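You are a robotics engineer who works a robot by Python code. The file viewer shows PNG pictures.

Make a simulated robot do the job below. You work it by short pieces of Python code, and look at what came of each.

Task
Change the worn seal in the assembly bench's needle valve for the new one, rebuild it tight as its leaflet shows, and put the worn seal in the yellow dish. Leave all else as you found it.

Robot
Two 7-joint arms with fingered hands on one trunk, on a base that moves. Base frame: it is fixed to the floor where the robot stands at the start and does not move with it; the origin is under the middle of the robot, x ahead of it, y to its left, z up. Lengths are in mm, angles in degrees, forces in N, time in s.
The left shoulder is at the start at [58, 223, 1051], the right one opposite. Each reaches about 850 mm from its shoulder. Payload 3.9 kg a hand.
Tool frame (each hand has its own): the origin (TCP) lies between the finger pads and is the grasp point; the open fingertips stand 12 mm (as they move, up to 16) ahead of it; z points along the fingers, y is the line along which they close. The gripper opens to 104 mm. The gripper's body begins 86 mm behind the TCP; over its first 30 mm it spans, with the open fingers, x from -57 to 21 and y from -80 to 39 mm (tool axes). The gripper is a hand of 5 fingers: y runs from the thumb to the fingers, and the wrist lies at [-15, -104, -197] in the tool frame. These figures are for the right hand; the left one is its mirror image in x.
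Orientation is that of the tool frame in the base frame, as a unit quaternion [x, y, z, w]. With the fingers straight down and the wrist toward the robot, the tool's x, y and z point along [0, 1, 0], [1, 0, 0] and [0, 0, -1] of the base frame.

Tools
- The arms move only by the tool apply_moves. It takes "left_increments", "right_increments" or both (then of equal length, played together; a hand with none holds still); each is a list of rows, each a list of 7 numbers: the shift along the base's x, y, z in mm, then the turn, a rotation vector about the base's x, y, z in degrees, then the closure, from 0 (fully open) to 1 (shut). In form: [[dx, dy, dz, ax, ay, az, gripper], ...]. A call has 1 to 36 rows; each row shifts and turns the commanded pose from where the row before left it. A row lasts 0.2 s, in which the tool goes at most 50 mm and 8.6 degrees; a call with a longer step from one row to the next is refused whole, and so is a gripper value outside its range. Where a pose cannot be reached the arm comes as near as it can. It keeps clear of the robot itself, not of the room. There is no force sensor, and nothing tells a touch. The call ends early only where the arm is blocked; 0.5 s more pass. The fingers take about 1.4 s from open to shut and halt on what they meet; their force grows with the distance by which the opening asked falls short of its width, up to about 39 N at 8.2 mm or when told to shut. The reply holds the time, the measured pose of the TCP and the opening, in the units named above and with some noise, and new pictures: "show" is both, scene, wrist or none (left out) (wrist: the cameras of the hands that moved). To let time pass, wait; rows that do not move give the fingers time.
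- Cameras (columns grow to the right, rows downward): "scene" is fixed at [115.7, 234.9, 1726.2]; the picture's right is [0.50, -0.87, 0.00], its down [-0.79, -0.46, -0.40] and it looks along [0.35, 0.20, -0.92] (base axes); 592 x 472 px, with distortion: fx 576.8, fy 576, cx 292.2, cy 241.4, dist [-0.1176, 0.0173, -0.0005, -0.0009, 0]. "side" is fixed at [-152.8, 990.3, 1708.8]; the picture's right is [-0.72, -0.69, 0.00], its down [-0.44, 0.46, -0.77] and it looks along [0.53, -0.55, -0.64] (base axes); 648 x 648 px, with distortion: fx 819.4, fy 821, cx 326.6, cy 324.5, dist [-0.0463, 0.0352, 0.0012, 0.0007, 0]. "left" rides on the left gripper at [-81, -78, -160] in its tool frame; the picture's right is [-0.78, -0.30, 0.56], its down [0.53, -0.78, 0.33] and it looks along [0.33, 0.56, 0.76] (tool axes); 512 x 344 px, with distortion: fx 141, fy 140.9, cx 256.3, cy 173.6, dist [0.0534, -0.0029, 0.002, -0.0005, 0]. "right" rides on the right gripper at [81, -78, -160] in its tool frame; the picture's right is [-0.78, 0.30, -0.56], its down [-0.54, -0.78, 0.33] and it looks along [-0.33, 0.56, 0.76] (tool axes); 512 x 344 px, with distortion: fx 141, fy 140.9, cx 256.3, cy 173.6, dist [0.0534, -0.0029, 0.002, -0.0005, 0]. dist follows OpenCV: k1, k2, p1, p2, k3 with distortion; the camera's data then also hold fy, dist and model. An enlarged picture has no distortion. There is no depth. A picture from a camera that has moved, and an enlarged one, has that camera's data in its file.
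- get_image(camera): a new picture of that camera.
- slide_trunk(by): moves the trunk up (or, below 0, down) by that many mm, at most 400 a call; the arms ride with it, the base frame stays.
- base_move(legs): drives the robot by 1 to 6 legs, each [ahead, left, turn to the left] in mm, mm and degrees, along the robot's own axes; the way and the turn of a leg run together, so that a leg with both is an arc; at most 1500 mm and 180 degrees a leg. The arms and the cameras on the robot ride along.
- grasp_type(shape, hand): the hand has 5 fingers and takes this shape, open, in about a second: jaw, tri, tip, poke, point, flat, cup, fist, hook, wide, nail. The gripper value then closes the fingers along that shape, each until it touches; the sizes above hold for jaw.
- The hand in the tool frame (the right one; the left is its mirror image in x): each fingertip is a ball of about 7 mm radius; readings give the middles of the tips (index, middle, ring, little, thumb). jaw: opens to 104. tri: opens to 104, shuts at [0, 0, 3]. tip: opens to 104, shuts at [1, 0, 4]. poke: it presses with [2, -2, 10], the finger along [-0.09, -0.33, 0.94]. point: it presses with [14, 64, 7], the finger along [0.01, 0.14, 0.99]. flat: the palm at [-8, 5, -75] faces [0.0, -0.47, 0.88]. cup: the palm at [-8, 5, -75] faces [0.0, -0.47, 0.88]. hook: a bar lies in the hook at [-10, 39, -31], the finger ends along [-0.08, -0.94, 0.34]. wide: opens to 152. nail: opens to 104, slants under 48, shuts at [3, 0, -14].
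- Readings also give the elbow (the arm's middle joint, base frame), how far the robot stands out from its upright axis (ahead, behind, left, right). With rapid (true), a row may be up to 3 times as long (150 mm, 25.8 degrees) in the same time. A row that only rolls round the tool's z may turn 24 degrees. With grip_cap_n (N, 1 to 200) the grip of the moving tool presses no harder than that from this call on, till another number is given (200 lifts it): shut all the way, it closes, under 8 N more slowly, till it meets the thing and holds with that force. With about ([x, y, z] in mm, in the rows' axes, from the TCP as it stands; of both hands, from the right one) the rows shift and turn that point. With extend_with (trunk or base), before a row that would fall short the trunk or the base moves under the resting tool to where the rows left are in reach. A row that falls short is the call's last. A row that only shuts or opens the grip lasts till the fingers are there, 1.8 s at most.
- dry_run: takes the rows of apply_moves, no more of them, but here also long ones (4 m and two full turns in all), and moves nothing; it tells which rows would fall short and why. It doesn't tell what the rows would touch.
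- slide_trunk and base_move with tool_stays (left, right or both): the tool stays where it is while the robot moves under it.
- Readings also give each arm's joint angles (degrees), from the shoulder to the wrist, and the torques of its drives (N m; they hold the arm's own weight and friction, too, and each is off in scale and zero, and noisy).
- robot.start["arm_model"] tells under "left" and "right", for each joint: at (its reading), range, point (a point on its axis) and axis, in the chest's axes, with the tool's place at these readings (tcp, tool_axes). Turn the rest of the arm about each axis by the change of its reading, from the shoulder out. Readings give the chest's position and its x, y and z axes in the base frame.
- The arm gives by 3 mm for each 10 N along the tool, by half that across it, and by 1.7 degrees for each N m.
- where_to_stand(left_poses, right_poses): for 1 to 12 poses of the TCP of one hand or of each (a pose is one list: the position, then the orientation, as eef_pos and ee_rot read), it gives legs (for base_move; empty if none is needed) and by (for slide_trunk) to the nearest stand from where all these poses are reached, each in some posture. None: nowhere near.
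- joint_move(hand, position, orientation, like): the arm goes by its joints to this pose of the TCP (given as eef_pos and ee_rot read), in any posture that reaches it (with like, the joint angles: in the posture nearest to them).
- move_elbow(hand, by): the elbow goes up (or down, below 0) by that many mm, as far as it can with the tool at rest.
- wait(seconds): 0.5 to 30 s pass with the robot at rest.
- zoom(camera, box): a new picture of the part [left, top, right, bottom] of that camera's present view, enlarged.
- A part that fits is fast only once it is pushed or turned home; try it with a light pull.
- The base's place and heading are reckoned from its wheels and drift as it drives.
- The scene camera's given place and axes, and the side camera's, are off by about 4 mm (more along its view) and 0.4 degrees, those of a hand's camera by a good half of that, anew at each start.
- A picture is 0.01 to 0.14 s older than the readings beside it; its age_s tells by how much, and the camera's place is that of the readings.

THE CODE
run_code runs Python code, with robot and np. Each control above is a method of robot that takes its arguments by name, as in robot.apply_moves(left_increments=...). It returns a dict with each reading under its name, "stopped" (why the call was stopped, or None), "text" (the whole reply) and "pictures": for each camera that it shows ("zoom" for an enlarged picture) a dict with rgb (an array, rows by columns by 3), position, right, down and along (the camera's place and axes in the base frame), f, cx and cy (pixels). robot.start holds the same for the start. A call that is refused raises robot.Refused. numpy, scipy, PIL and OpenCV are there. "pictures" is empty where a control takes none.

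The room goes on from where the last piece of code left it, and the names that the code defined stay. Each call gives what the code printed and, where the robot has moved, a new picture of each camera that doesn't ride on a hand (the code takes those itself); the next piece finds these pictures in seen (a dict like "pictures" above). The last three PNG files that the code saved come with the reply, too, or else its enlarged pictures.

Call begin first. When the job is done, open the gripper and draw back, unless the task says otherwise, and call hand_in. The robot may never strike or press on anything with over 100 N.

Request:
begin()

```text
The code runs in /workdir/runs/start0.
clock: 0.0
left_eef_pos: [336.1, 513.6, 1091.1]
left_ee_rot: [0.707, 0.707, -0.001, 0.0]
left_grip_width: 103.7
left_shape: jaw
left_fingertips: [[-5.7, 57.5, 2.6], [11.4, 58.9, 4.1], [28.8, 61.1, 0.5], [43.5, 56.1, -18.7], [-0.6, -59.1, 2.3]]
left_joint angles: [67.0, 110.5, -22.5, 103.3, 108.4, -84.9, 5.0]
left_joint torques: [2.14, 7.15, 5.76, -1.94, -0.14, 0.77, -0.07]
left_elbow: [-23.3, 534.1, 1123.9]
right_eef_pos: [434.3, 38.0, 1055.2]
right_ee_rot: [0.707, 0.708, -0.001, 0.0]
right_grip_width: 103.4
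right_shape: jaw
right_fingertips: [[7.0, 57.7, 2.4], [-11.2, 59.2, 3.8], [-27.8, 59.2, 0.3], [-43.5, 57.2, -18.7], [0.1, -59.0, 1.7]]
right_joint angles: [129.6, 13.6, -83.0, 104.7, -95.2, 96.8, -89.6]
right_joint torques: [13.23, 0.39, 5.11, -2.43, -0.65, -0.04, 0.02]
right_elbow: [335.7, -283.1, 1213.9]
trunk travel left (down, up): [-175.0, 216.0]
robot x, y, heading: [1.2, 0.6, -0.1]
stands out: [511.0, 424.0, 600.0, 334.0]
chest position: [19.3, 2.0, 1056.4]
chest axes: [[0.9859, -0.0004, -0.1671], [0.0, 1.0, -0.0023], [0.1671, 0.0022, 0.9859]]
at 0 s; pictures: scene, side
```

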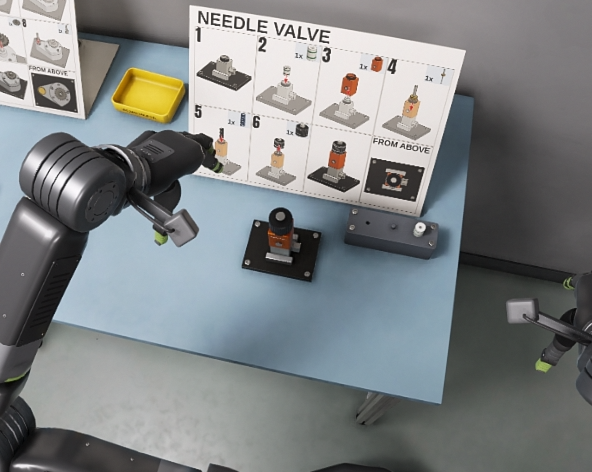

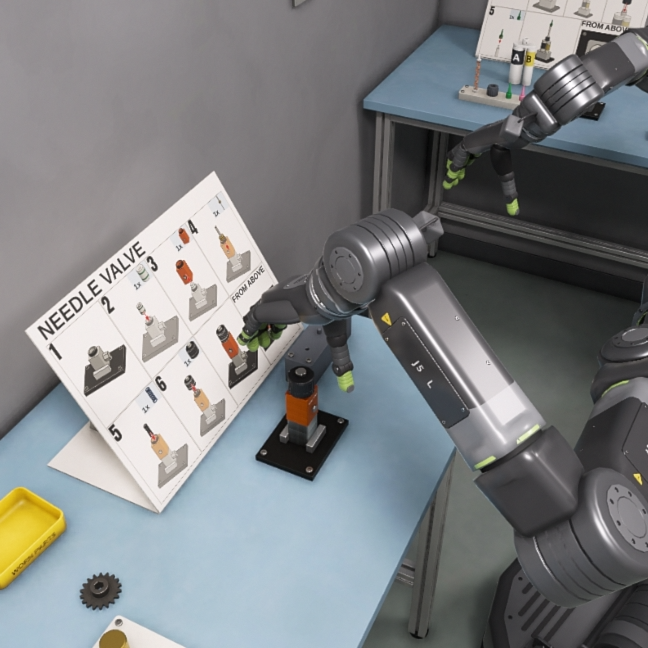

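```python
from PIL import Image
import os
def save(p,name,scale=1):
    im=Image.fromarray(p['rgb'] if isinstance(p,dict) else p)
    if scale!=1: im=im.resize((int(im.width*scale),int(im.height*scale)),Image.LANCZOS)
    im.save(name)
r=robot.zoom(camera='scene',box=[185,0,335,120]); print(r['text']); save(r['pictures']['zoom'],'a.png'); print(r['pictures']['zoom']['rgb'].shape)
r=robot.zoom(camera='scene',box=[315,20,465,140]); save(r['pictures']['zoom'],'b.png')
r=robot.zoom(camera='scene',box=[185,90,335,210]); save(r['pictures']['zoom'],'c.png')
print(robot.start.keys()); print(robot.start['arm_model'])
```

```text
3.80 times; it has an f, cx and cy of its own
(476, 592, 3)
dict_keys(['stopped', 'text', 'clock', 'left_eef_pos', 'left_ee_rot', 'left_grip_width', 'left_shape', 'left_fingertips', 'left_joint angles', 'left_joint torques', 'left_elbow', 'right_eef_pos', 'right_ee_rot', 'right_grip_width', 'right_shape', 'right_fingertips', 'right_joint angles', 'right_joint torques', 'right_elbow', 'trunk travel left (down, up)', 'robot x, y, heading', 'stands out', 'chest position', 'chest axes', 'pictures', 'arm_model'])
{'left': {'at': [66.99, 110.47, -22.45, 103.3, 108.37, -84.88, 4.99], 'range': [[-66.0, 170.0], [-23.0, 147.0], [-147.0, 147.0], [2.0, 144.0], [-164.0, 164.0], [-115.0, 115.0], [-172.0, 172.0]], 'point': [[39.3, 151.2, 0.9], [39.3, 220.7, 1.0], [7.6, 312.7, 14.7], [-52.5, 530.1, 60.7], [16.5, 540.5, 130.6], [169.9, 522.7, 266.4], [209.9, 522.9, 228.7]], 'axis': [[0.0004, -1.0, -0.0022], [0.3904, -0.0019, 0.9206], [0.3224, -0.9364, -0.1386], [0.6479, 0.325, -0.6889], [-0.7458, 0.0866, -0.6605], [-0.0571, -0.9962, -0.0662], [-0.7276, -0.0039, 0.686]], 'slides': [False, False, False, False, False, False, False], 'tcp': [306.1, 508.6, 89.5], 'tool_axes':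 [[-0.0026, 1.0, 0.003], [0.9857, 0.002, 0.1683], [0.1683, 0.0034, -0.9857]]}, 'right': {'at': [129.65, 13.58, -82.96, 104.69, -95.17, 96.81, -89.59], 'range': [[-66.0, 170.0], [-23.0, 147.0], [-147.0, 147.0], [2.0, 144.0], [-164.0, 164.0], [-115.0, 115.0], [-172.0, 172.0]], 'point': [[39.4, -155.9, 0.2], [39.4, -225.4, 0.0], [113.0, -248.6, 61.0], [286.6, -283.4, 208.1], [292.6, -187.1, 229.1], [273.7, 17.0, 245.5], [313.6, 17.2, 207.7]], 'axis': [[0.0004, -1.0, -0.0022], [0.6384, 0.002, -0.7697], [0.7482, -0.236, 0.6201], [-0.6557, -0.121, 0.7452], [-0.0922, 0.9925, 0.08], [-0.6872, -0.0053, -0.7264], [0.7264, 0.0033, -0.6873]], 'slides': [False, False, False, False, False, False, False], 'tcp': [409.5, 32.8, 68.5], 'tool_axes': [[-0.0012, 1.0, 0.0036], [0.986, 0.0005, 0.1665], [0.1665, 0.0038, -0.986]]}}
at 0 s; pictures: a.png, b.png, c.png
```

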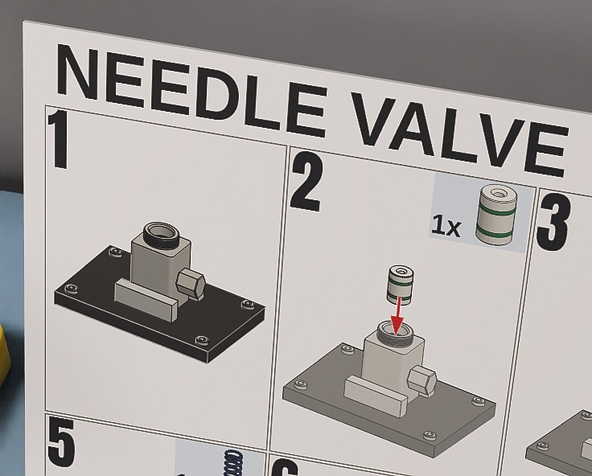

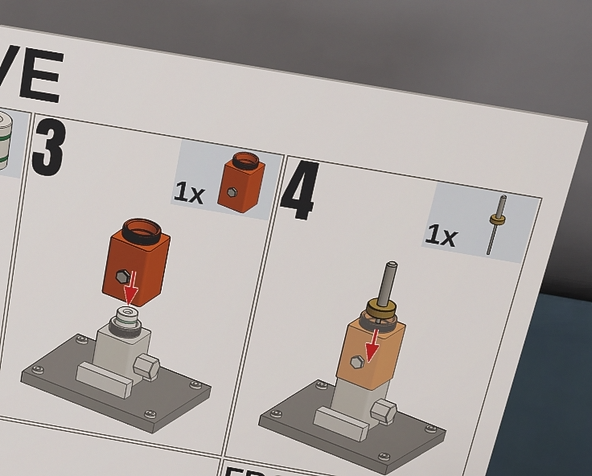

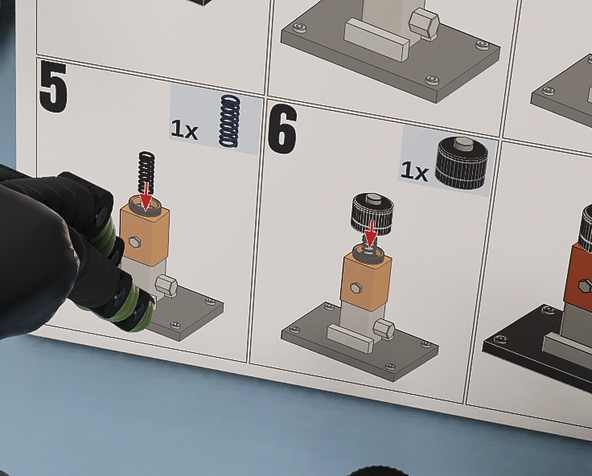

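```python
r=robot.zoom(camera='scene',box=[300,115,435,220]); save(r['pictures']['zoom'],'a.png')
r=robot.zoom(camera='scene',box=[230,195,335,290]); save(r['pictures']['zoom'],'b.png')
r=robot.zoom(camera='scene',box=[340,190,445,275]); save(r['pictures']['zoom'],'c.png')
print({k:v for k,v in r['pictures']['zoom'].items() if k!='rgb'})
```

```text
{'position': array([ 115.7,  234.9, 1726.2]), 'right': array([ 0.4996, -0.8663,  0.    ]), 'down': array([-0.7944, -0.4581, -0.3988]), 'along': array([ 0.3455,  0.1992, -0.917 ]), 'f': 3193.1, 'cx': -263.8, 'cy': 287.7, 'age_s': 0.039}
at 0 s; pictures: a.png, b.png, c.png
```

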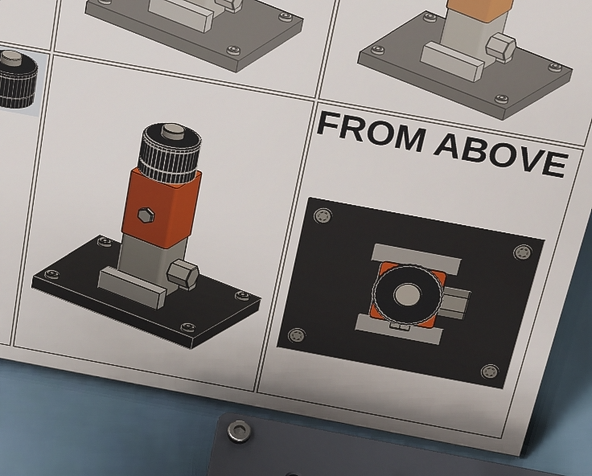

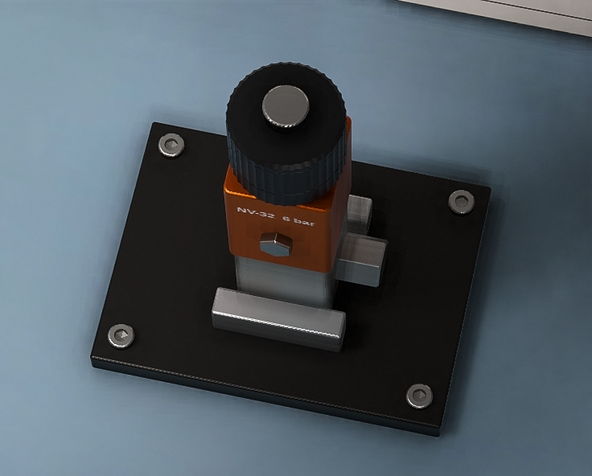

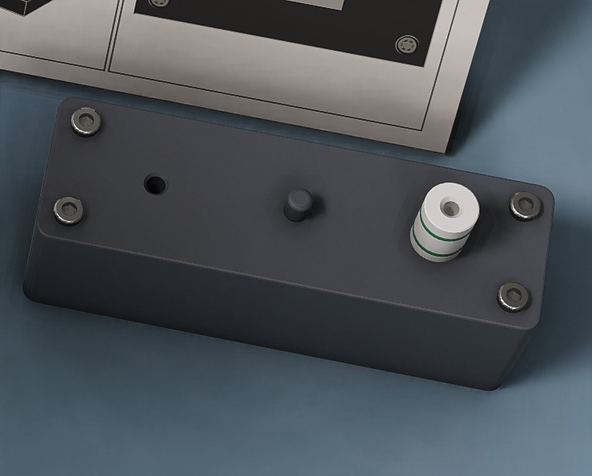

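```python
r=robot.zoom(camera='side',box=[245,355,365,485]); save(r['pictures']['zoom'],'a.png')
r=robot.get_image(camera='left'); save(r['pictures']['left'],'b.png',2)
print({k:v for k,v in r['pictures']['left'].items() if k!='rgb'})
r=robot.get_image(camera='right'); save(r['pictures']['right'],'c.png',2)
```

```text
{'position': array([ 259. ,  433.9, 1251.1]), 'right': array([-0.2943, -0.7776, -0.5557]), 'down': array([-0.7773,  0.533 , -0.3343]), 'along': array([ 0.5561,  0.3336, -0.7612]), 'f': 141.0, 'cx': 256.3, 'cy': 173.6, 'fy': 140.9, 'dist': array([ 0.0534, -0.0029,  0.002 , -0.0005,  0.    ]), 'model': 'radial', 'age_s': 0.034}
at 0 s; pictures: a.png, b.png, c.png
```

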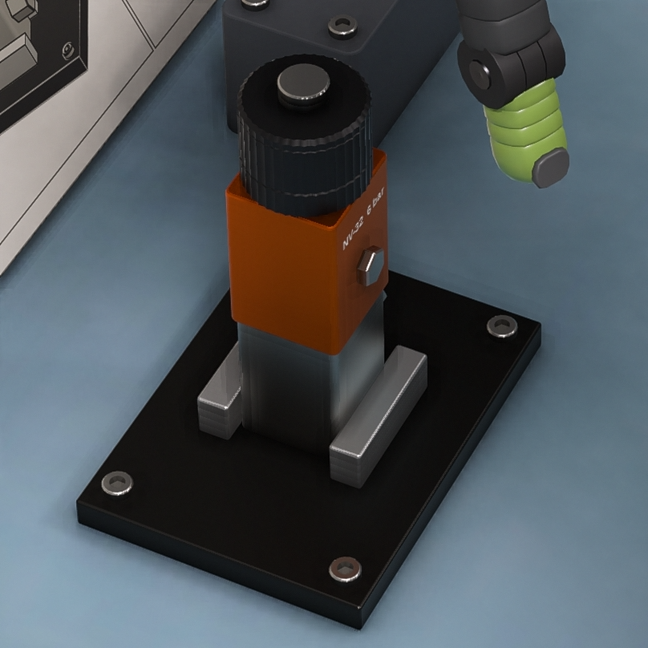

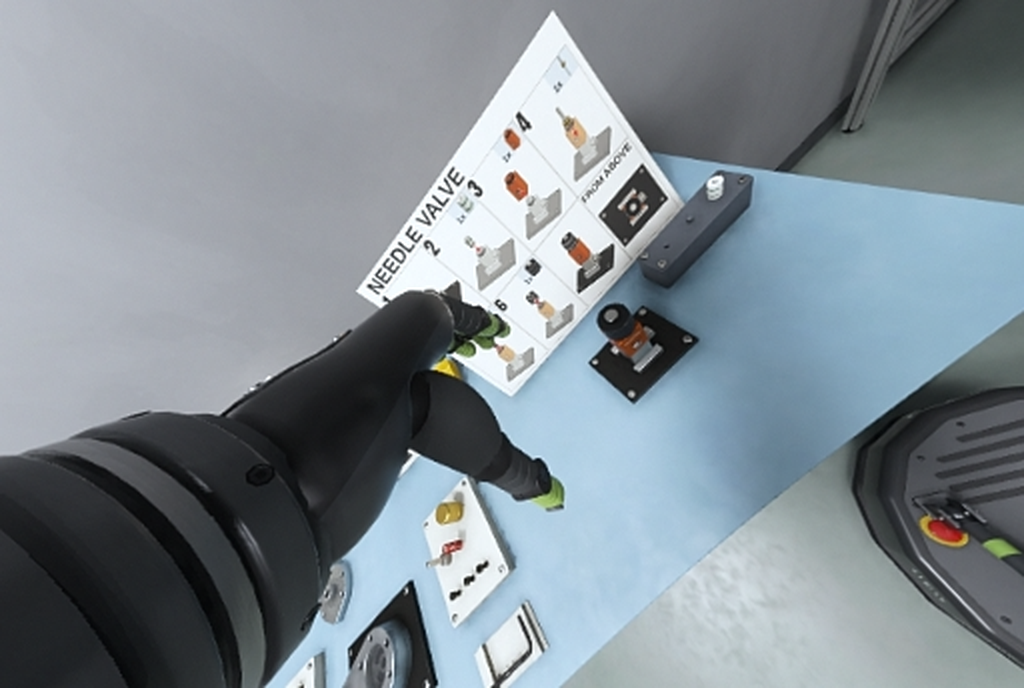

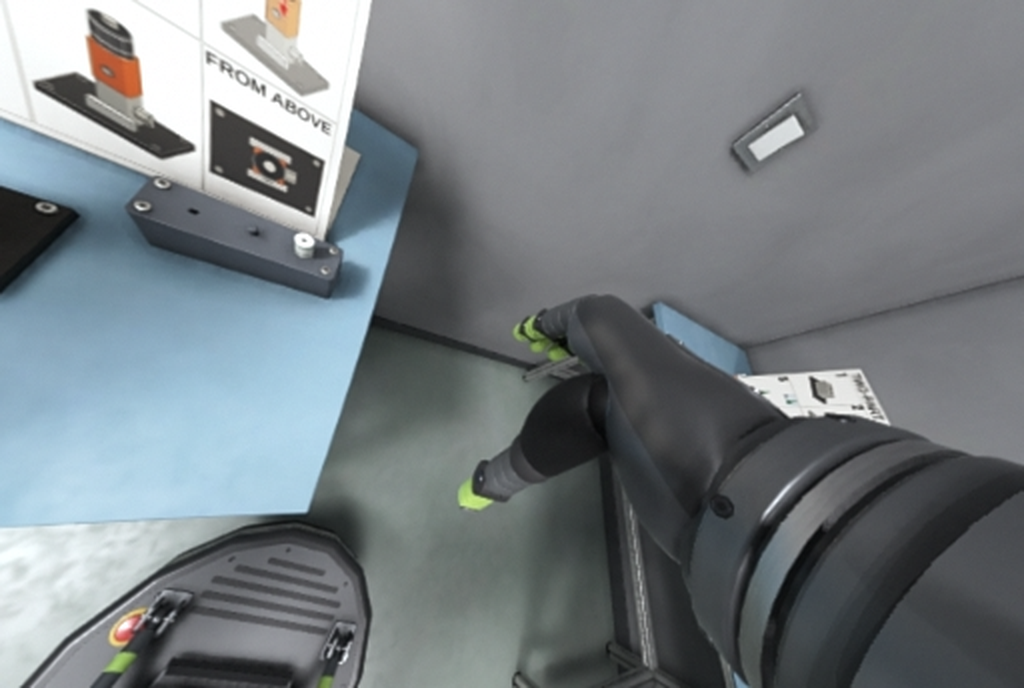

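```python
import cv2
from scipy.spatial.transform import Rotation as Rot
np.set_printoptions(precision=2,suppress=True,linewidth=160)
def camK(p):
    return np.array([[p['f'],0,p['cx']],[0,p.get('fy',p['f']),p['cy']],[0,0,1.]]), np.array(p.get('dist',np.zeros(5)),float)
def camR(p):
    R=np.array([p['right'],p['down'],p['along']],float)
    U,_,V=np.linalg.svd(R); return U@V
def ray(p,uv):
    K,d=camK(p)
    n=cv2.undistortPointsIter(np.array([[uv]],float),K,d,None,None,(3,100,1e-9))[0,0]
    v=camR(p).T@np.array([n[0],n[1],1]); return np.array(p['position'],float), v/np.linalg.norm(v)
def proj(p,X):
    K,d=camK(p); X=np.atleast_2d(np.array(X,float))
    Y=(X-p['position'])@camR(p).T
    return cv2.projectPoints(Y,np.zeros(3),np.zeros(3),K,d)[0][:,0]
def onz(p,uv,z):
    o,v=ray(p,uv); return o+v*(z-o[2])/v[2]
def tri(*obs):
    A=np.zeros((3,3));b=np.zeros(3);rs=[ray(p,uv) for p,uv in obs]
    for o,v in rs:
        M=np.eye(3)-np.outer(v,v);A+=M;b+=M@o
    X=np.linalg.solve(A,b)
    return X,[round(float(np.linalg.norm(np.cross(X-o,v))),1) for o,v in rs]
def Z(cam,box):
    return robot.zoom(camera=cam,box=[int(round(b)) for b in box])['pictures']['zoom']
zs=Z('scene',[230,195,335,290]); zd=Z('side',[245,355,365,485]); zb=Z('scene',[340,190,445,275])
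print('cap top',tri((zs,(286,105)),(zd,(303,80))))
print('screw FL',tri((zs,(121,335)),(zd,(345,568))))
print('screw BL',tri((zs,(171,145)),(zd,(117,482))))
print('screw FR',tri((zs,(419,396)),(zd,(502,325))))
print('plug',tri((zs,(275,245)),(zd,(375,267))))
print('blk FL',tri((zb,(68,209)),(zd,(342,24))))
print('plate FL top',tri((zs,(91,357)),(zd,(360,608))))
print('plate FL bot',tri((zs,(93,367)),(zd,(360,629))))
print({k:v for k,v in robot.start['pictures']['scene'].items() if k!='rgb'})
save(Z('scene',[90,40,210,140]),'a.png')
save(Z('side',[0,440,200,648]),'b.png')
save(Z('side',[270,310,370,410]),'c.png')
```

```text
cap top (array([430.8 , 436.62, 959.42]), [0.8, 0.8])
screw FL (array([381.15, 474.06, 832.81]), [1.8, 1.8])
screw BL (array([449.68, 496.27, 832.34]), [1.4, 1.4])
screw FR (array([411.85, 377.48, 834.04]), [1.4, 1.4])
plug (array([411.39, 430.71, 898.1 ]), [1.8, 1.8])
blk FL (array([506.49, 347.77, 874.  ]), [0.9, 0.9])
plate FL top (array([370.28, 479.38, 829.58]), [1.9, 1.9])
plate FL bot (array([370.25, 479.4 , 820.58]), [1.8, 1.8])
{'position': array([ 115.7,  234.9, 1726.2]), 'right': array([ 0.5 , -0.87,  0.  ]), 'down': array([-0.79, -0.46, -0.4 ]), 'along': array([ 0.35,  0.2 , -0.92]), 'f': 576.8, 'cx': 292.2, 'cy': 241.4, 'fy': 576.0, 'dist': array([-0.12,  0.02, -0.  , -0.  ,  0.  ]), 'model': 'radial', 'age_s': 0.039}
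at 0 s; pictures: a.png, b.png, c.png
```

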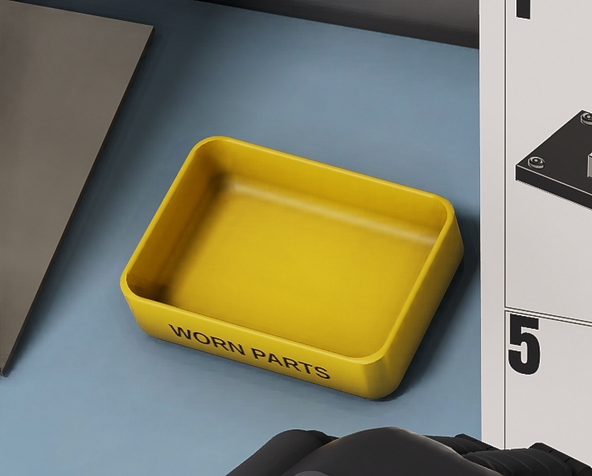

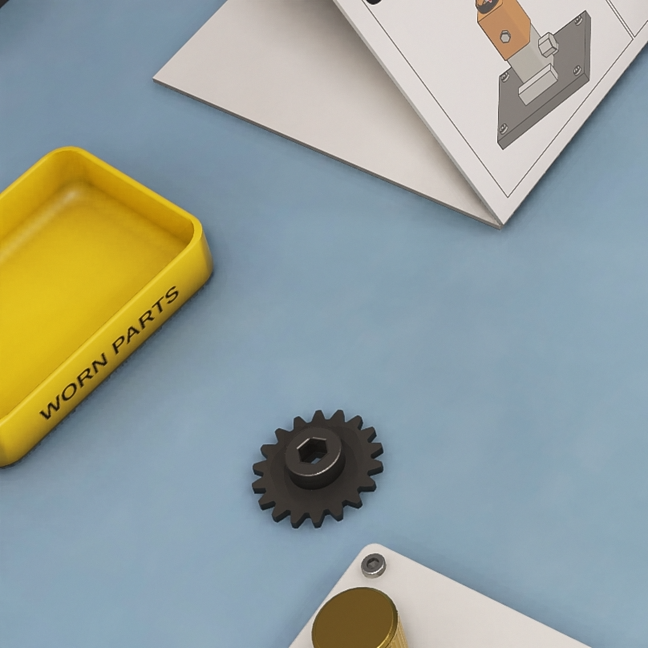

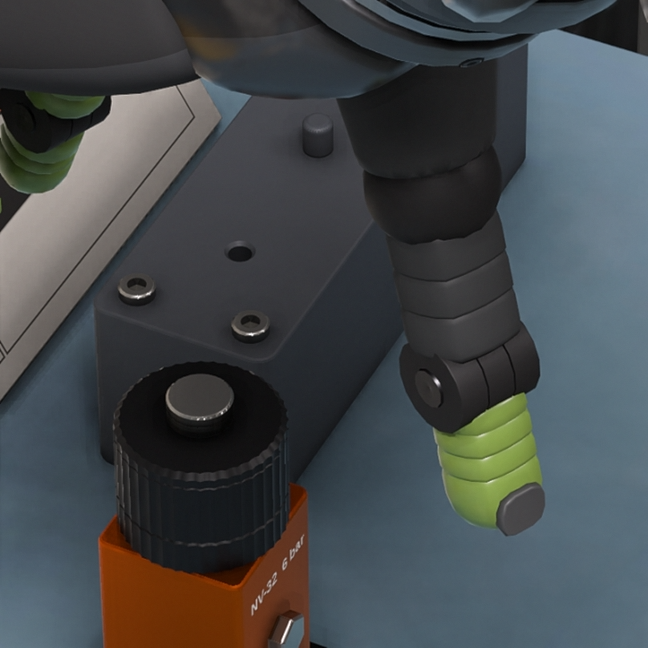

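```python
import time
S0=robot.get_image(camera='scene')['pictures']['scene']; D0=robot.get_image(camera='side')['pictures']['side']
print('leaf TL',tri((S0,(190,6)),(D0,(26,331))))
print('leaf TR',tri((S0,(465,51)),(D0,(215,171))))
print('leaf BL',onz(D0,(160,513),820),'BR',onz(S0,(420,216),820))
print('table corner',onz(S0,(441,403),820),onz(S0,(473,97),820),onz(S0,(60,323),820))
zs2=Z('side',[270,310,370,410])
print('hole',tri((zb,(154,184)),(zs2,(239,250))))
print('peg top',tri((zb,(301,197)),(zs2,(318,122))))
print('seal top',[onz(zb,(451,207),z) for z in (890,895,900)], 'base',onz(zb,(436,240),871))
print('dish',[onz(S0,uv,850) for uv in [(131,67),(186,83),(168,118),(110,101)]])
print('gear',onz(D0,(101,590),825))
print({k:v for k,v in S0.items() if k!='rgb'})
print({k:v for k,v in D0.items() if k!='rgb'})
save(Z('scene',[265,40,335,120]),'a.png')
save(Z('scene',[325,45,395,130]),'b.png')
save(Z('scene',[380,60,455,145]),'c.png')
```

```text
leaf TL (array([ 620.47,  705.72, 1081.36]), [0.1, 0.1])
leaf TR (array([ 744.39,  307.25, 1086.72]), [0.5, 0.5])
leaf BL [476.51 658.31 820.  ] BR [611.6  261.43 820.  ]
table corner [335.23  94.77 820.  ] [903.22 278.52 820.  ] [139.02 689.47 820.  ]
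hole (array([527.64, 329.89, 872.09]), [0.6, 0.6])
peg top (array([541.07, 289.7 , 880.06]), [1.0, 1.0])
seal top [array([555.86, 250.46, 890.  ]), array([553.23, 250.37, 895.  ]), array([550.59, 250.27, 900.  ])] base [553.91 250.12 871.  ]
dish [array([610.57, 883.14, 850.  ]), array([630.5 , 765.57, 850.  ]), array([546.85, 748.32, 850.  ]), array([524.84, 868.39, 850.  ])]
gear [431.96 781.23 825.  ]
{'position': array([ 115.7,  234.9, 1726.2]), 'right': array([ 0.5 , -0.87,  0.  ]), 'down': array([-0.79, -0.46, -0.4 ]), 'along': array([ 0.35,  0.2 , -0.92]), 'f': 576.8, 'cx': 292.2, 'cy': 241.4, 'fy': 576.0, 'dist': array([-0.12,  0.02, -0.  , -0.  ,  0.  ]), 'model': 'radial', 'age_s': 0.039}
{'position': array([-152.8,  990.3, 1708.8]), 'right': array([-0.72, -0.69,  0.  ]), 'down': array([-0.44,  0.46, -0.77]), 'along': array([ 0.53, -0.55, -0.64]), 'f': 819.4, 'cx': 326.6, 'cy': 324.5, 'fy': 821.0, 'dist': array([-0.05,  0.04,  0.  ,  0.  ,  0.  ]), 'model': 'radial', 'age_s': 0.053}
at 0 s; pictures: a.png, b.png, c.png
```

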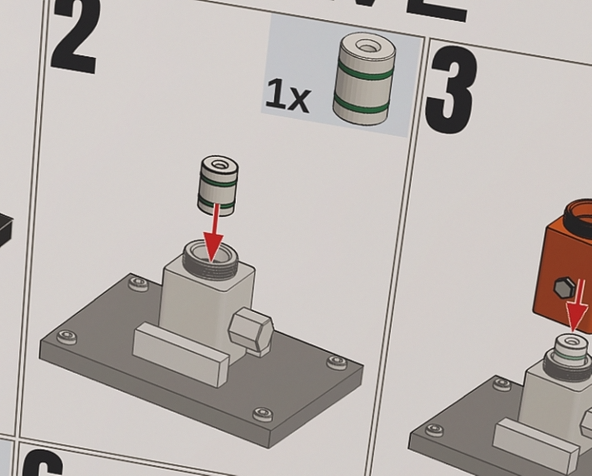

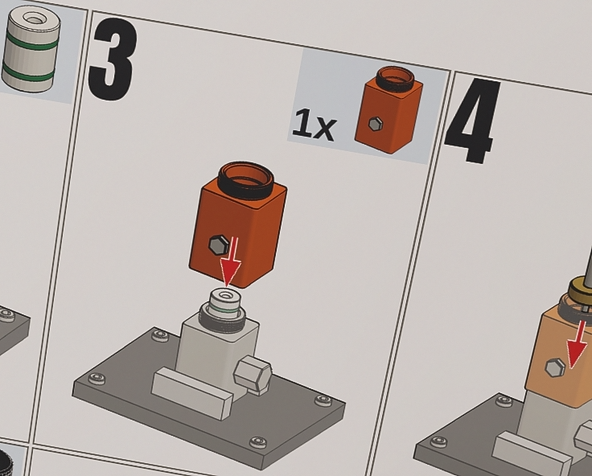

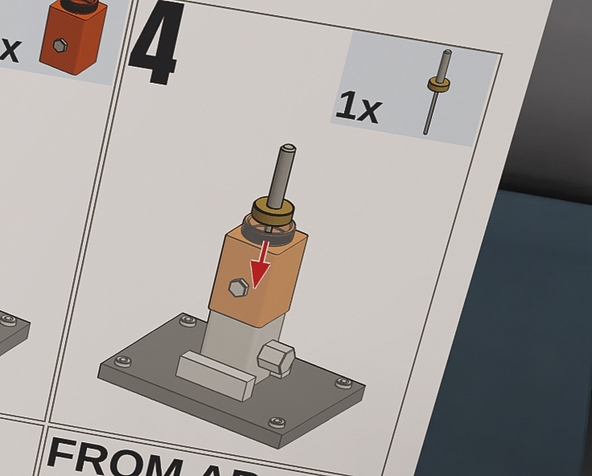

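```python
AM=robot.start['arm_model']
ST=dict(robot.start)
def upd(r):
    for k,v in r.items():
        if k not in('pictures','text'): ST[k]=v
    return r
def fk_chest(h,q,full=False):
    m=AM[h]; R=np.eye(3); t=np.zeros(3); pts=[]
    for i in range(7):
        a=np.array(m['axis'][i]);a/=np.linalg.norm(a);p=np.array(m['point'][i])
        pts.append(R@p+t)
        Ri=Rot.from_rotvec(a*np.radians(q[i]-m['at'][i])).as_matrix()
        t=R@(p-Ri@p)+t; R=R@Ri
    P=R@np.array(m['tcp'])+t; A=R@np.array(m['tool_axes']).T
    return (P,A,pts) if full else (P,A)
def fk(h,q,full=False,dz=0):
    C=np.array(ST['chest axes']).T; c=np.array(ST['chest position'])+[0,0,dz]
    P,A,pts=fk_chest(h,q,True)
    return (C@P+c,C@A,[C@p+c for p in pts]) if full else (C@P+c,C@A)
R0=np.array([[0,1,0],[1,0,0],[0,0,-1.]])
def Ryaw(psi): return Rot.from_euler('z',psi,degrees=True).as_matrix()@R0
def pose(h): return np.array(ST[h+'_eef_pos'],float), Rot.from_quat(ST[h+'_ee_rot']).as_matrix()
def yaw(h):
    R=pose(h)[1]; return np.degrees(np.arctan2(R[1,1],R[0,1]))
from scipy.optimize import least_squares
def ik(h,P,R,q0,dz=0,w=0.02):
    rg=np.array(AM[h]['range']);q0=np.clip(q0,rg[:,0]+3.01,rg[:,1]-3.01)
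    def f(q):
        p,A=fk(h,q,dz=dz)
        return np.r_[p-P,Rot.from_matrix(A@R.T).as_rotvec()*200,w*(q-q0)]
    s=least_squares(f,q0,bounds=(rg[:,0]+3,rg[:,1]-3))
    return s.x,np.linalg.norm(s.fun[:6])
for h in('left','right'):
    P,A,pts=fk(h,ST[h+'_joint angles'],True);print(P,np.array(pts))
V=np.array([431,436.5,0])
for sgn in(1,-1):
    q=np.array(ST['left_joint angles'])
    for psi in range(0,200,15):
        q,e=ik('left',V+[0,0,940],Ryaw(sgn*psi),q)
        print(sgn*psi,q.round(0),round(e,1),fk('left',q,True)[2][3].round(0))
```

```text
[ 335.81  510.73 1092.11] [[  58.2   153.19 1050.37]
 [  58.21  222.69 1050.31]
 [  29.21  314.71 1068.92]
 [ -22.46  532.2  1123.86]
 [  57.28  542.78 1181.17]
 [ 231.29  525.32 1289.35]
 [ 264.38  525.41 1245.46]]
[ 434.7    34.58 1054.96] [[  58.18 -153.92 1050.37]
 [  58.14 -223.42 1050.33]
 [ 140.93 -246.54 1098.15]
 [ 336.77 -281.17 1214.06]
 [ 346.26 -184.82 1233.48]
 [ 330.48   19.34 1252.25]
 [ 363.48   19.41 1208.3 ]]
0 [ 57.  98. -35. 117.  86. -65.  25.] 0.0 [  44.  549. 1085.]
15 [ 57.  95. -32. 121.  75. -75.  45.] 0.0 [  58.  550. 1073.]
30 [ 60.  88. -31. 123.  66. -89.  61.] 0.0 [  86.  550. 1049.]
45 [  64.   80.  -33.  123.   59. -105.   74.] 0.0 [ 123.  543. 1025.]
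60 [  90.   78.  -61.  121.   59. -112.   90.] 0.0 [ 145.  539. 1045.]
75 [ 128.   74. -106.  117.   67. -112.  110.] 0.0 [ 158.  532. 1099.]
90 [ 141.   66. -124.  112.   77. -112.  126.] 0.0 [ 175.  516. 1139.]
105 [ 145.   60. -133.  106.   86. -112.  139.] 0.0 [ 192.  499. 1167.]
120 [ 146.   55. -138.  100.   96. -112.  150.] 0.0 [ 208.  482. 1185.]
135 [ 146.   50. -142.   93.  105. -112.  160.] 0.0 [ 220.  468. 1197.]
150 [ 144.   49. -144.   86.  113. -112.  169.] 5.8 [ 229.  461. 1198.]
165 [ 141.   48. -144.   77.  120. -112.  169.] 36.4 [ 238.  460. 1188.]
180 [ 137.   49. -144.   67.  125. -112.  169.] 68.4 [ 246.  461. 1175.]
195 [ 134.   49. -144.   59.  131. -112.  169.] 101.0 [ 252.  464. 1161.]
0 [ 57.  98. -35. 117.  86. -65.  25.] 0.0 [  44.  549. 1085.]
-15 [ 59.  98. -37. 112.  98. -63.   3.] 0.0 [  44.  549. 1084.]
-30 [ 60.  95. -37. 106. 108. -66. -18.] 0.0 [  56.  550. 1073.]
-45 [ 61.  90. -36.  99. 114. -75. -35.] 0.0 [  77.  550. 1056.]
-60 [ 64.  84. -35.  93. 116. -86. -49.] 0.0 [ 106.  547. 1036.]
-75 [ 68.  77. -35.  86. 116. -98. -61.] 0.0 [ 139.  539. 1020.]
-90 [  73.   71.  -36.   80.  115. -109.  -73.] 0.0 [ 171.  528. 1011.]
-105 [  93.   71.  -64.   75.  122. -112.  -89.] 0.0 [ 184.  526. 1045.]
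-120 [ 119.   67. -102.   71.  131. -112. -107.] 0.0 [ 196.  517. 1095.]
-135 [ 134.   60. -129.   69.  137. -112. -126.] 0.0 [ 212.  498. 1141.]
-150 [ 140.   52. -144.   69.  140. -112. -144.] 0.2 [ 228.  475. 1174.]
-165 [ 141.   51. -144.   74.  134. -112. -155.] 8.2 [ 230.  470. 1181.]
-180 [ 142.   50. -144.   78.  127. -112. -166.] 11.6 [ 231.  466. 1187.]
-195 [ 143.   51. -141.   87.  119. -112. -169.] 25.8 [ 225.  469. 1189.]
at 0 s; pictures: none, as the robot has not moved
```

```python
G={'left':0.,'right':0.}
CMD={h:pose(h) for h in('left','right')}
CMD={'left':(np.array([336.1,513.6,1091.1]),R0.copy()),'right':(np.array([434.3,38.0,1055.2]),R0.copy())}
def rows(h,rs,**kw):
    r=upd(robot.apply_moves(**{h+'_increments':[[float(x) for x in row] for row in rs]},**kw))
    G[h]=rs[-1][6]
    if r['stopped']: print('STOPPED',r['stopped'])
    return r
def grip(h,g,n=1,**kw):
    return rows(h,[[0,0,0,0,0,0,g]]*n,**kw)
def tips(h): return np.array(ST[h+'_fingertips'])
for shp in('tri','tip'):
    upd(robot.grasp_type(shape=shp,hand='left'))
    for g in(0,0.3,0.5,0.6,0.7,0.8,0.9,1.0):
        r=grip('left',g,2)
        print(shp,g,ST['left_grip_width'],tips('left').tolist(),ST['left_eef_pos'])
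        if g==0.8:
            save(Z('left',[190,130,330,260]),shp+'.png')
    grip('left',0)
print(r['text'])
```

```text
tri 0 101.9 [[-8.5, 57.3, 3.3], [9.2, 58.7, 3.6], [24.2, -6.0, -54.5], [37.2, -8.2, -60.8], [0.3, -60.2, 2.0]] [335.9, 512.8, 1091.2]
tri 0.3 74.0 [[-9.5, 42.6, 4.5], [8.1, 43.3, 4.1], [24.2, -6.0, -54.5], [35.8, -7.9, -61.8], [-0.4, -43.4, 3.1]] [335.8, 513.0, 1091.0]
tri 0.5 51.1 [[-9.1, 32.5, 3.5], [8.8, 32.9, 3.6], [24.2, -6.0, -54.5], [37.0, -7.9, -61.6], [0.0, -33.5, 2.9]] [335.8, 512.9, 1091.0]
tri 0.6 41.0 [[-8.5, 27.9, 3.9], [8.7, 28.9, 3.8], [24.2, -6.0, -54.5], [35.7, -8.5, -62.0], [-0.1, -28.2, 2.9]] [335.8, 513.0, 1091.0]
tri 0.7 28.3 [[-8.4, 21.3, 4.0], [9.0, 22.4, 3.6], [24.2, -6.0, -54.5], [35.7, -8.5, -62.0], [0.8, -23.6, 2.6]] [335.8, 513.0, 1091.0]
tri 0.8 20.2 [[-7.4, 17.8, 3.8], [9.3, 17.2, 4.9], [24.2, -6.0, -54.5], [38.0, -8.2, -61.1], [-0.3, -18.8, 3.1]] [335.8, 513.0, 1091.0]
tri 0.9 10.2 [[-7.8, 11.8, 4.7], [9.3, 12.2, 3.4], [24.2, -6.0, -54.5], [35.8, -8.1, -61.9], [0.1, -12.7, 3.1]] [335.8, 513.0, 1091.0]
tri 1.0 0.0 [[-8.5, 2.9, 4.2], [8.6, 2.4, 3.2], [24.9, -7.1, -58.7], [36.2, -8.0, -63.8], [-0.2, -2.2, 1.5]] [335.8, 513.0, 1091.0]
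tip 0 95.0 [[-0.8, 54.1, 4.3], [9.1, -2.7, -47.3], [25.1, -6.0, -56.5], [36.6, -8.5, -62.5], [-0.1, -60.8, 2.0]] [335.8, 513.0, 1091.0]
tip 0.3 73.3 [[0.0, 43.0, 3.8], [8.6, -3.4, -47.3], [25.1, -6.0, -56.5], [36.6, -8.5, -62.5], [0.0, -43.7, 3.4]] [335.8, 512.9, 1091.0]
tip 0.5 50.0 [[0.4, 31.5, 4.1], [8.6, -3.4, -47.3], [26.1, -6.9, -55.2], [36.6, -8.5, -62.5], [0.4, -33.4, 3.2]] [335.8, 512.9, 1091.0]
tip 0.6 38.8 [[-0.2, 27.2, 3.4], [8.6, -3.4, -47.3], [26.1, -6.9, -55.2], [36.6, -8.5, -62.5], [0.3, -27.7, 2.4]] [335.8, 512.9, 1091.0]
tip 0.7 30.2 [[-0.2, 21.9, 3.9], [8.6, -3.4, -47.3], [26.1, -6.9, -55.2], [37.0, -8.1, -60.8], [-0.7, -22.3, 2.8]] [335.9, 513.0, 1091.0]
tip 0.8 20.6 [[0.1, 16.8, 4.2], [8.6, -3.4, -47.3], [26.1, -6.9, -55.2], [36.8, -8.1, -61.7], [0.1, -18.6, 2.1]] [335.8, 513.0, 1091.0]
tip 0.9 8.1 [[-1.1, 10.8, 3.4], [8.6, -3.4, -47.3], [26.1, -6.9, -55.2], [36.3, -8.2, -61.6], [-0.2, -11.3, 3.2]] [335.8, 513.0, 1091.0]
tip 1.0 0.0 [[-7.5, -27.8, -13.9], [8.7, -0.7, -52.9], [25.0, -6.6, -60.2], [35.8, -7.5, -66.7], [5.4, 13.6, -6.4]] [335.8, 512.9, 1091.0]
clock: 25.6
left_eef_pos: [335.8, 512.9, 1091.0]
left_ee_rot: [0.707, 0.707, -0.001, 0.0]
left_grip_width: 0.0
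left_shape: tip
left_fingertips: [[-7.5, -27.8, -13.9], [8.7, -0.7, -52.9], [25.0, -6.6, -60.2], [35.8, -7.5, -66.7], [5.4, 13.6, -6.4]]
left_joint angles: [66.8, 110.5, -22.1, 103.3, 108.5, -85.1, 5.1]
left_joint torques: [2.03, 7.12, 5.72, -2.05, -0.1, 0.73, -0.1]
left_elbow: [-23.3, 534.1, 1123.9]
right_eef_pos: [434.5, 37.7, 1055.3]
right_ee_rot: [0.707, 0.708, -0.002, 0.0]
right_grip_width: 103.4
right_shape: jaw
right_fingertips: [[7.0, 57.7, 2.4], [-11.2, 59.2, 3.8], [-27.8, 59.2, 0.3], [-43.5, 57.2, -18.7], [0.1, -59.0, 1.7]]
right_joint angles: [129.7, 13.6, -83.0, 104.6, -95.1, 96.8, -89.7]
right_joint torques: [13.22, 0.19, 5.13, -2.55, -0.63, -0.05, 0.03]
right_elbow: [335.7, -283.1, 1213.9]
left joints allow a turn about the tool's z of: [50.0, -160.0]
trunk travel left (down, up): [-175.0, 216.0]
robot x, y, heading: [1.2, 0.6, -0.1]
stands out: [511.0, 424.0, 600.0, 334.0]
chest position: [19.2, 2.0, 1056.4]
chest axes: [[0.9859, -0.0004, -0.167], [0.0, 1.0, -0.0023], [0.167, 0.0022, 0.9859]]
at 31 s; pictures: scene, side, tri.png, tip.png
```

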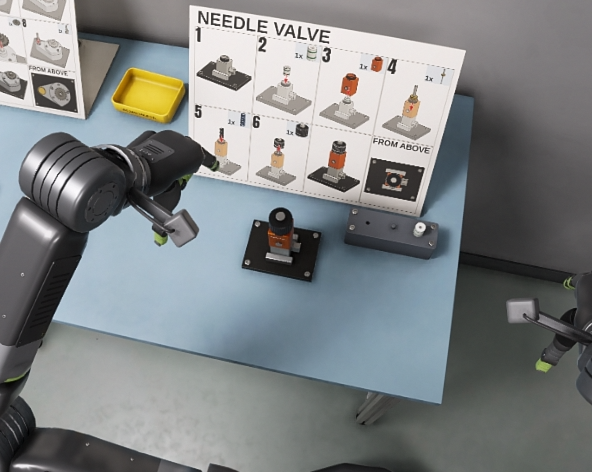

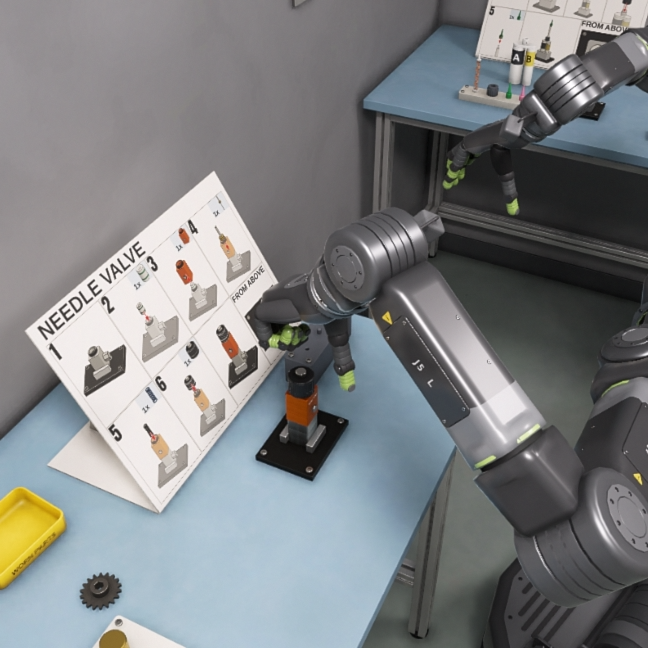

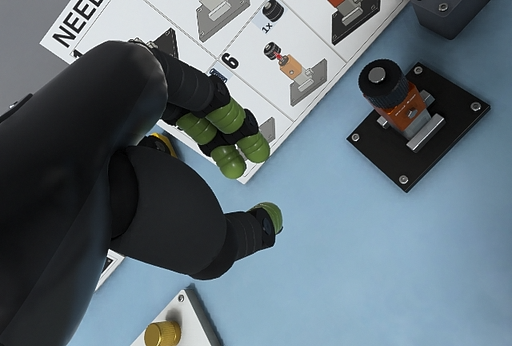

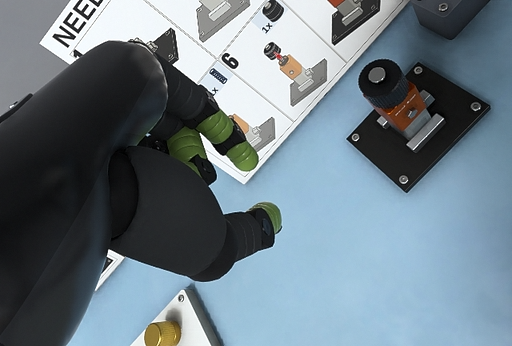

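```python
def go(h,P=None,R=None,g=None,step=40,astep=8,n=None,hold=0,**kw):
    P0,Rc=CMD[h]
    P=P0 if P is None else np.array(P,float); R=Rc if R is None else R
    if np.isscalar(R): R=Ryaw(R)
    g=G[h] if g is None else g
    dv=Rot.from_matrix(R@Rc.T).as_rotvec(degrees=True); d=P-P0
    if n is None: n=int(max(1,np.ceil(np.linalg.norm(d)/step),np.ceil(np.linalg.norm(dv)/astep)))
    rs=[[*(d/n),*(dv/n),g]]*n+[[0,0,0,0,0,0,g]]*hold
    for i in range(0,len(rs),36):
        r=rows(h,rs[i:i+36],**kw)
        if r['stopped']:
            CMD[h]=pose(h); print(r['text'][:400]); return r
    CMD[h]=(P,R); return r
def err(h):
    P,R=pose(h); return (P-CMD[h][0]), Rot.from_matrix(R@CMD[h][1].T).as_rotvec(degrees=True)
def stat(h='left'):
    e=err(h); print(h,'P',pose(h)[0],'yaw %.1f'%yaw(h),'err',e[0],e[1],'w',ST[h+'_grip_width'],'q',np.array(ST[h+'_joint angles']).round(0))
SZ={'scene':(592,472),'side':(648,648),'left':(512,344),'right':(512,344)}
FIX={'scene':dict(S0,**{k:zs[k] for k in('right','down','along')}),'side':dict(D0,**{k:zd[k] for k in('right','down','along')})}
def campic(cam):
    return FIX[cam] if cam in FIX else robot.get_image(camera=cam)['pictures'][cam]
def look(cam,X,mag=6,base=None):
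    p=base or campic(cam); u,v=proj(p,X)[0]; W,H=SZ[cam]; w,hh=W/mag/2,H/mag/2
    u=np.clip(u,w,W-w); v=np.clip(v,hh,H-hh)
    z=Z(cam,[u-w,v-hh,u+w,v+hh]); z['cam']=cam
    if cam in('left','right'): z['pose']=pose(cam)
    return z
def tile(ims,name,cols=2):
    ims=[i['rgb'] if isinstance(i,dict) else i for i in ims]
    H=max(i.shape[0] for i in ims);W=max(i.shape[1] for i in ims);nr=(len(ims)+cols-1)//cols
    T=np.zeros((H*nr,W*cols,3),np.uint8)
    for k,i in enumerate(ims): T[k//cols*H:k//cols*H+i.shape[0],k%cols*W:k%cols*W+i.shape[1]]=i
    Image.fromarray(T).save(name)
upd(robot.grasp_type(shape='tri',hand='left'))
grip('left',0.3)
def Rt(psi,ax=0,ay=0): return Rot.from_rotvec([ax,ay,0],degrees=True).as_matrix()@Ryaw(psi)
CAL=[]
TG=[[400,475,833],[430,390,833],[440,470,833],[431,436,950],[540,295,875],[545,560,860],[580,430,860],[610,330,870]]
def calshot(h):
    b=campic(h); zz=[]
    for X in TG:
        u,v=proj(b,X)[0]
        if 10<u<502 and 10<v<334 and (np.array(X)-b['position'])@b['along']>0: zz.append(look(h,X,4,b))
    CAL.append(dict(cam=h,zs=zz,base=b,pose=pose(h)))
    return b
ims=[]
for P,R in [([400,480,1020],Rt(0)),([380,500,1020],Rt(35)),([440,500,1020],Rt(-40)),([450,480,1020],Rt(-75))]:
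    go('left',P,R,hold=1); stat(); ims.append(calshot('left'))
tile(ims,'a.png')
tile(CAL[0]['zs'],'b.png',3)
```

```text
left P [ 399.5  477.2 1020.5] yaw -0.0 err [-0.5 -2.8  0.5] [-0.08  0.08  0.  ] w 72.0 q [ 61. 103. -26. 110.  98. -76.  15.]
left P [ 380.7  499.7 1021.9] yaw 35.3 err [ 0.7 -0.3  1.9] [-0.1   0.05  0.33] w 72.0 q [ 52. 107. -18. 117.  83. -84.  54.]
left P [ 440.2  497.6 1020.9] yaw -39.8 err [ 0.2 -2.4  0.9] [-0.41  0.06  0.21] w 72.0 q [  69.   77.  -18.   83.  100. -101.  -32.]
left P [ 450.3  478.9 1021.1] yaw -74.9 err [ 0.3 -1.1  1.1] [-0.13  0.1   0.06] w 72.0 q [  91.   68.  -40.   67.  108. -116.  -62.]
at 42 s; pictures: scene, side, a.png, b.png
```

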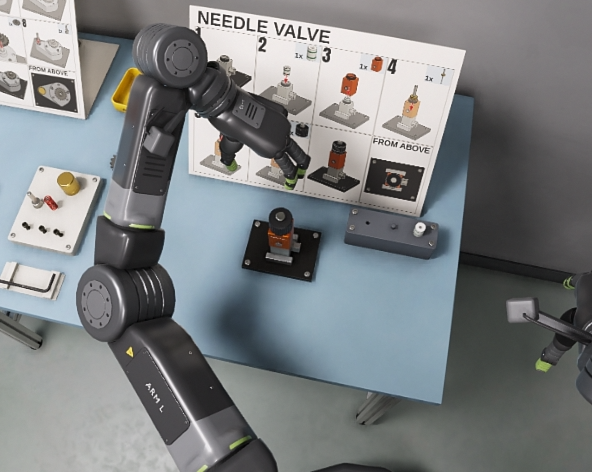

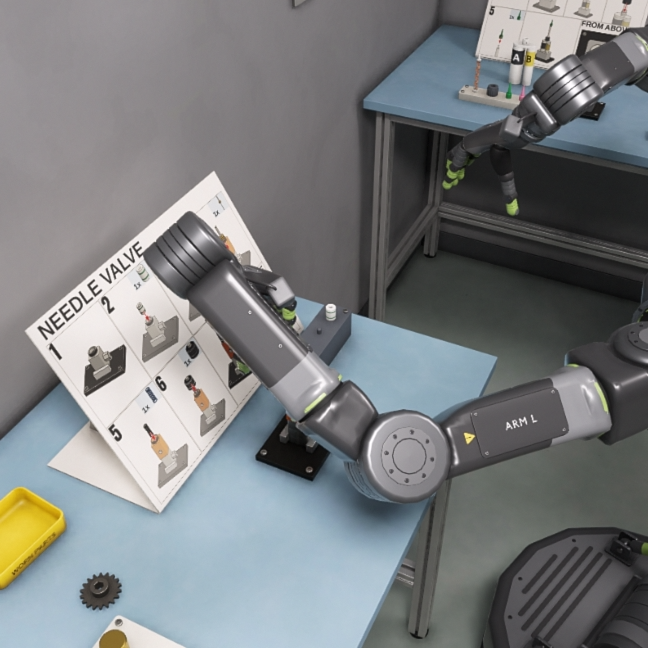

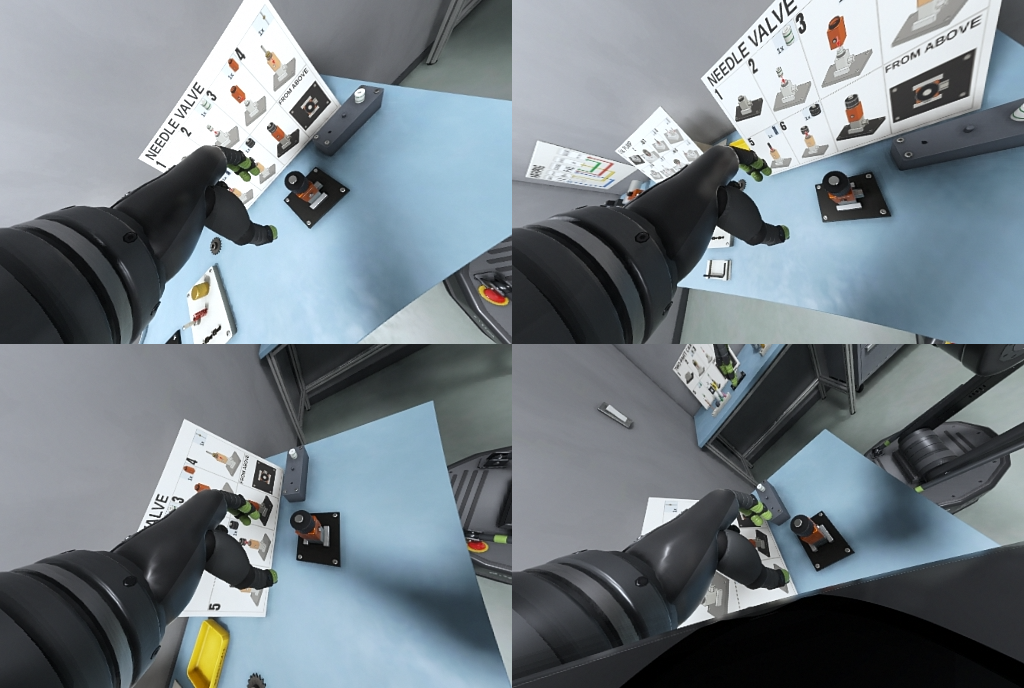

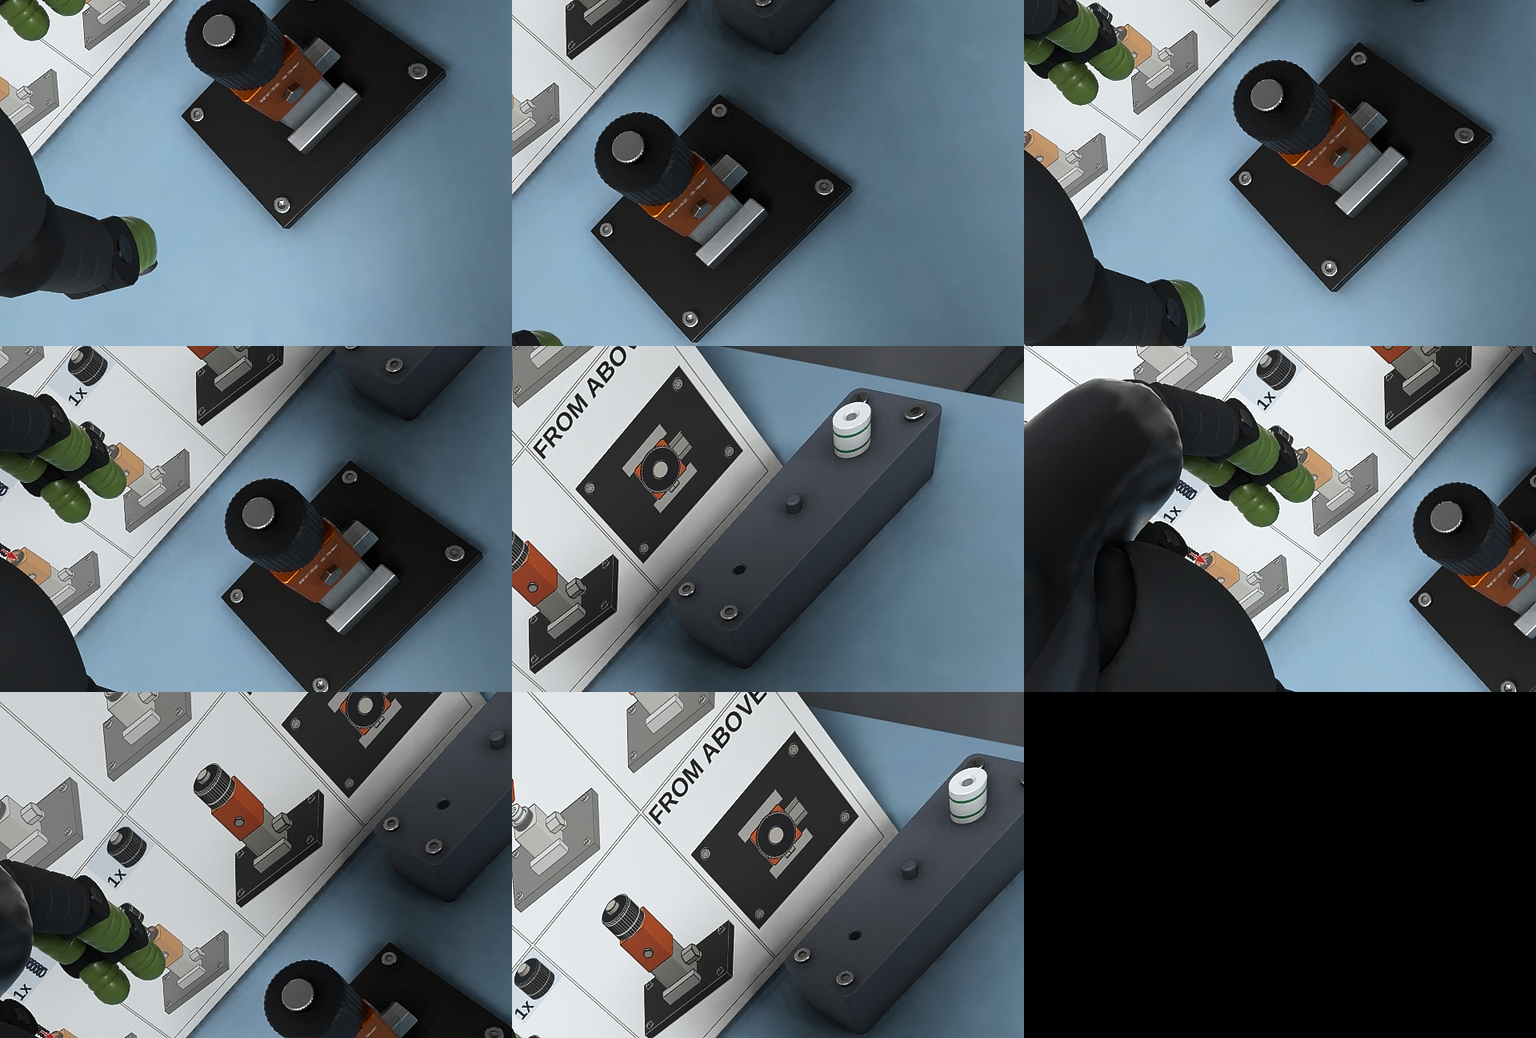

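```python
FZ={'scene':[],'side':[]}
FZ['side'].append(look('side',[540,295,875],6))
for X in TG: FZ['scene'].append(look('scene',X,5))
ims=[]
for P,R in [([420,480,1020],Rt(-20,0,18)),([400,470,1020],Rt(0,0,-20)),([400,470,1020],Rt(0,18,0)),([410,470,1020],Rt(0,-20,0)),([490,370,1010],Rt(0))]:
    go('left',P,R,hold=1); stat(); ims.append(calshot('left'))
go('left',[330,400,1060],Rt(20),hold=1);stat(); ims.append(calshot('left'))
for X in TG: FZ['side'].append(look('side',X,6))
tile(ims,'a.png',3)
tile([FZ['side'][0],FZ['side'][4],FZ['side'][3]],'b.png',3)
```

```text
left P [ 421.1  477.9 1020.1] yaw -20.6 err [ 1.1 -2.1  0.1] [0.03 0.1  0.37] w 72.0 q [  94.   76.  -47.   86.   95. -108.   -5.]
left P [ 399.1  468.2 1020.6] yaw 0.1 err [-0.9 -1.8  0.6] [-0.01 -0.03  0.08] w 72.0 q [ 92. 113. -59. 123.  91. -52.  17.]
left P [ 399.1  468.  1020.4] yaw -0.1 err [-0.9 -2.   0.4] [ 0.14 -0.07 -0.09] w 72.0 q [ 84.  91. -40. 121.  76. -93.  19.]
left P [ 409.9  468.4 1020.4] yaw 0.1 err [-0.1 -1.6  0.4] [-0.36  0.19  0.13] w 72.0 q [ 82.  98. -47. 100. 111. -76.  13.]
left P [ 490.   369.7 1012.9] yaw 0.2 err [ 0.  -0.3  2.9] [-0.32 -0.16  0.24] w 72.0 q [ 90.  72. -47. 110.  76. -92.  33.]
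left P [ 329.1  397.8 1059.4] yaw 20.2 err [-0.9 -2.2 -0.6] [0.07 0.09 0.2 ] w 72.0 q [  96.   90.  -36.  130.   90. -110.   54.]
at 52 s; pictures: scene, side, a.png, b.png
```

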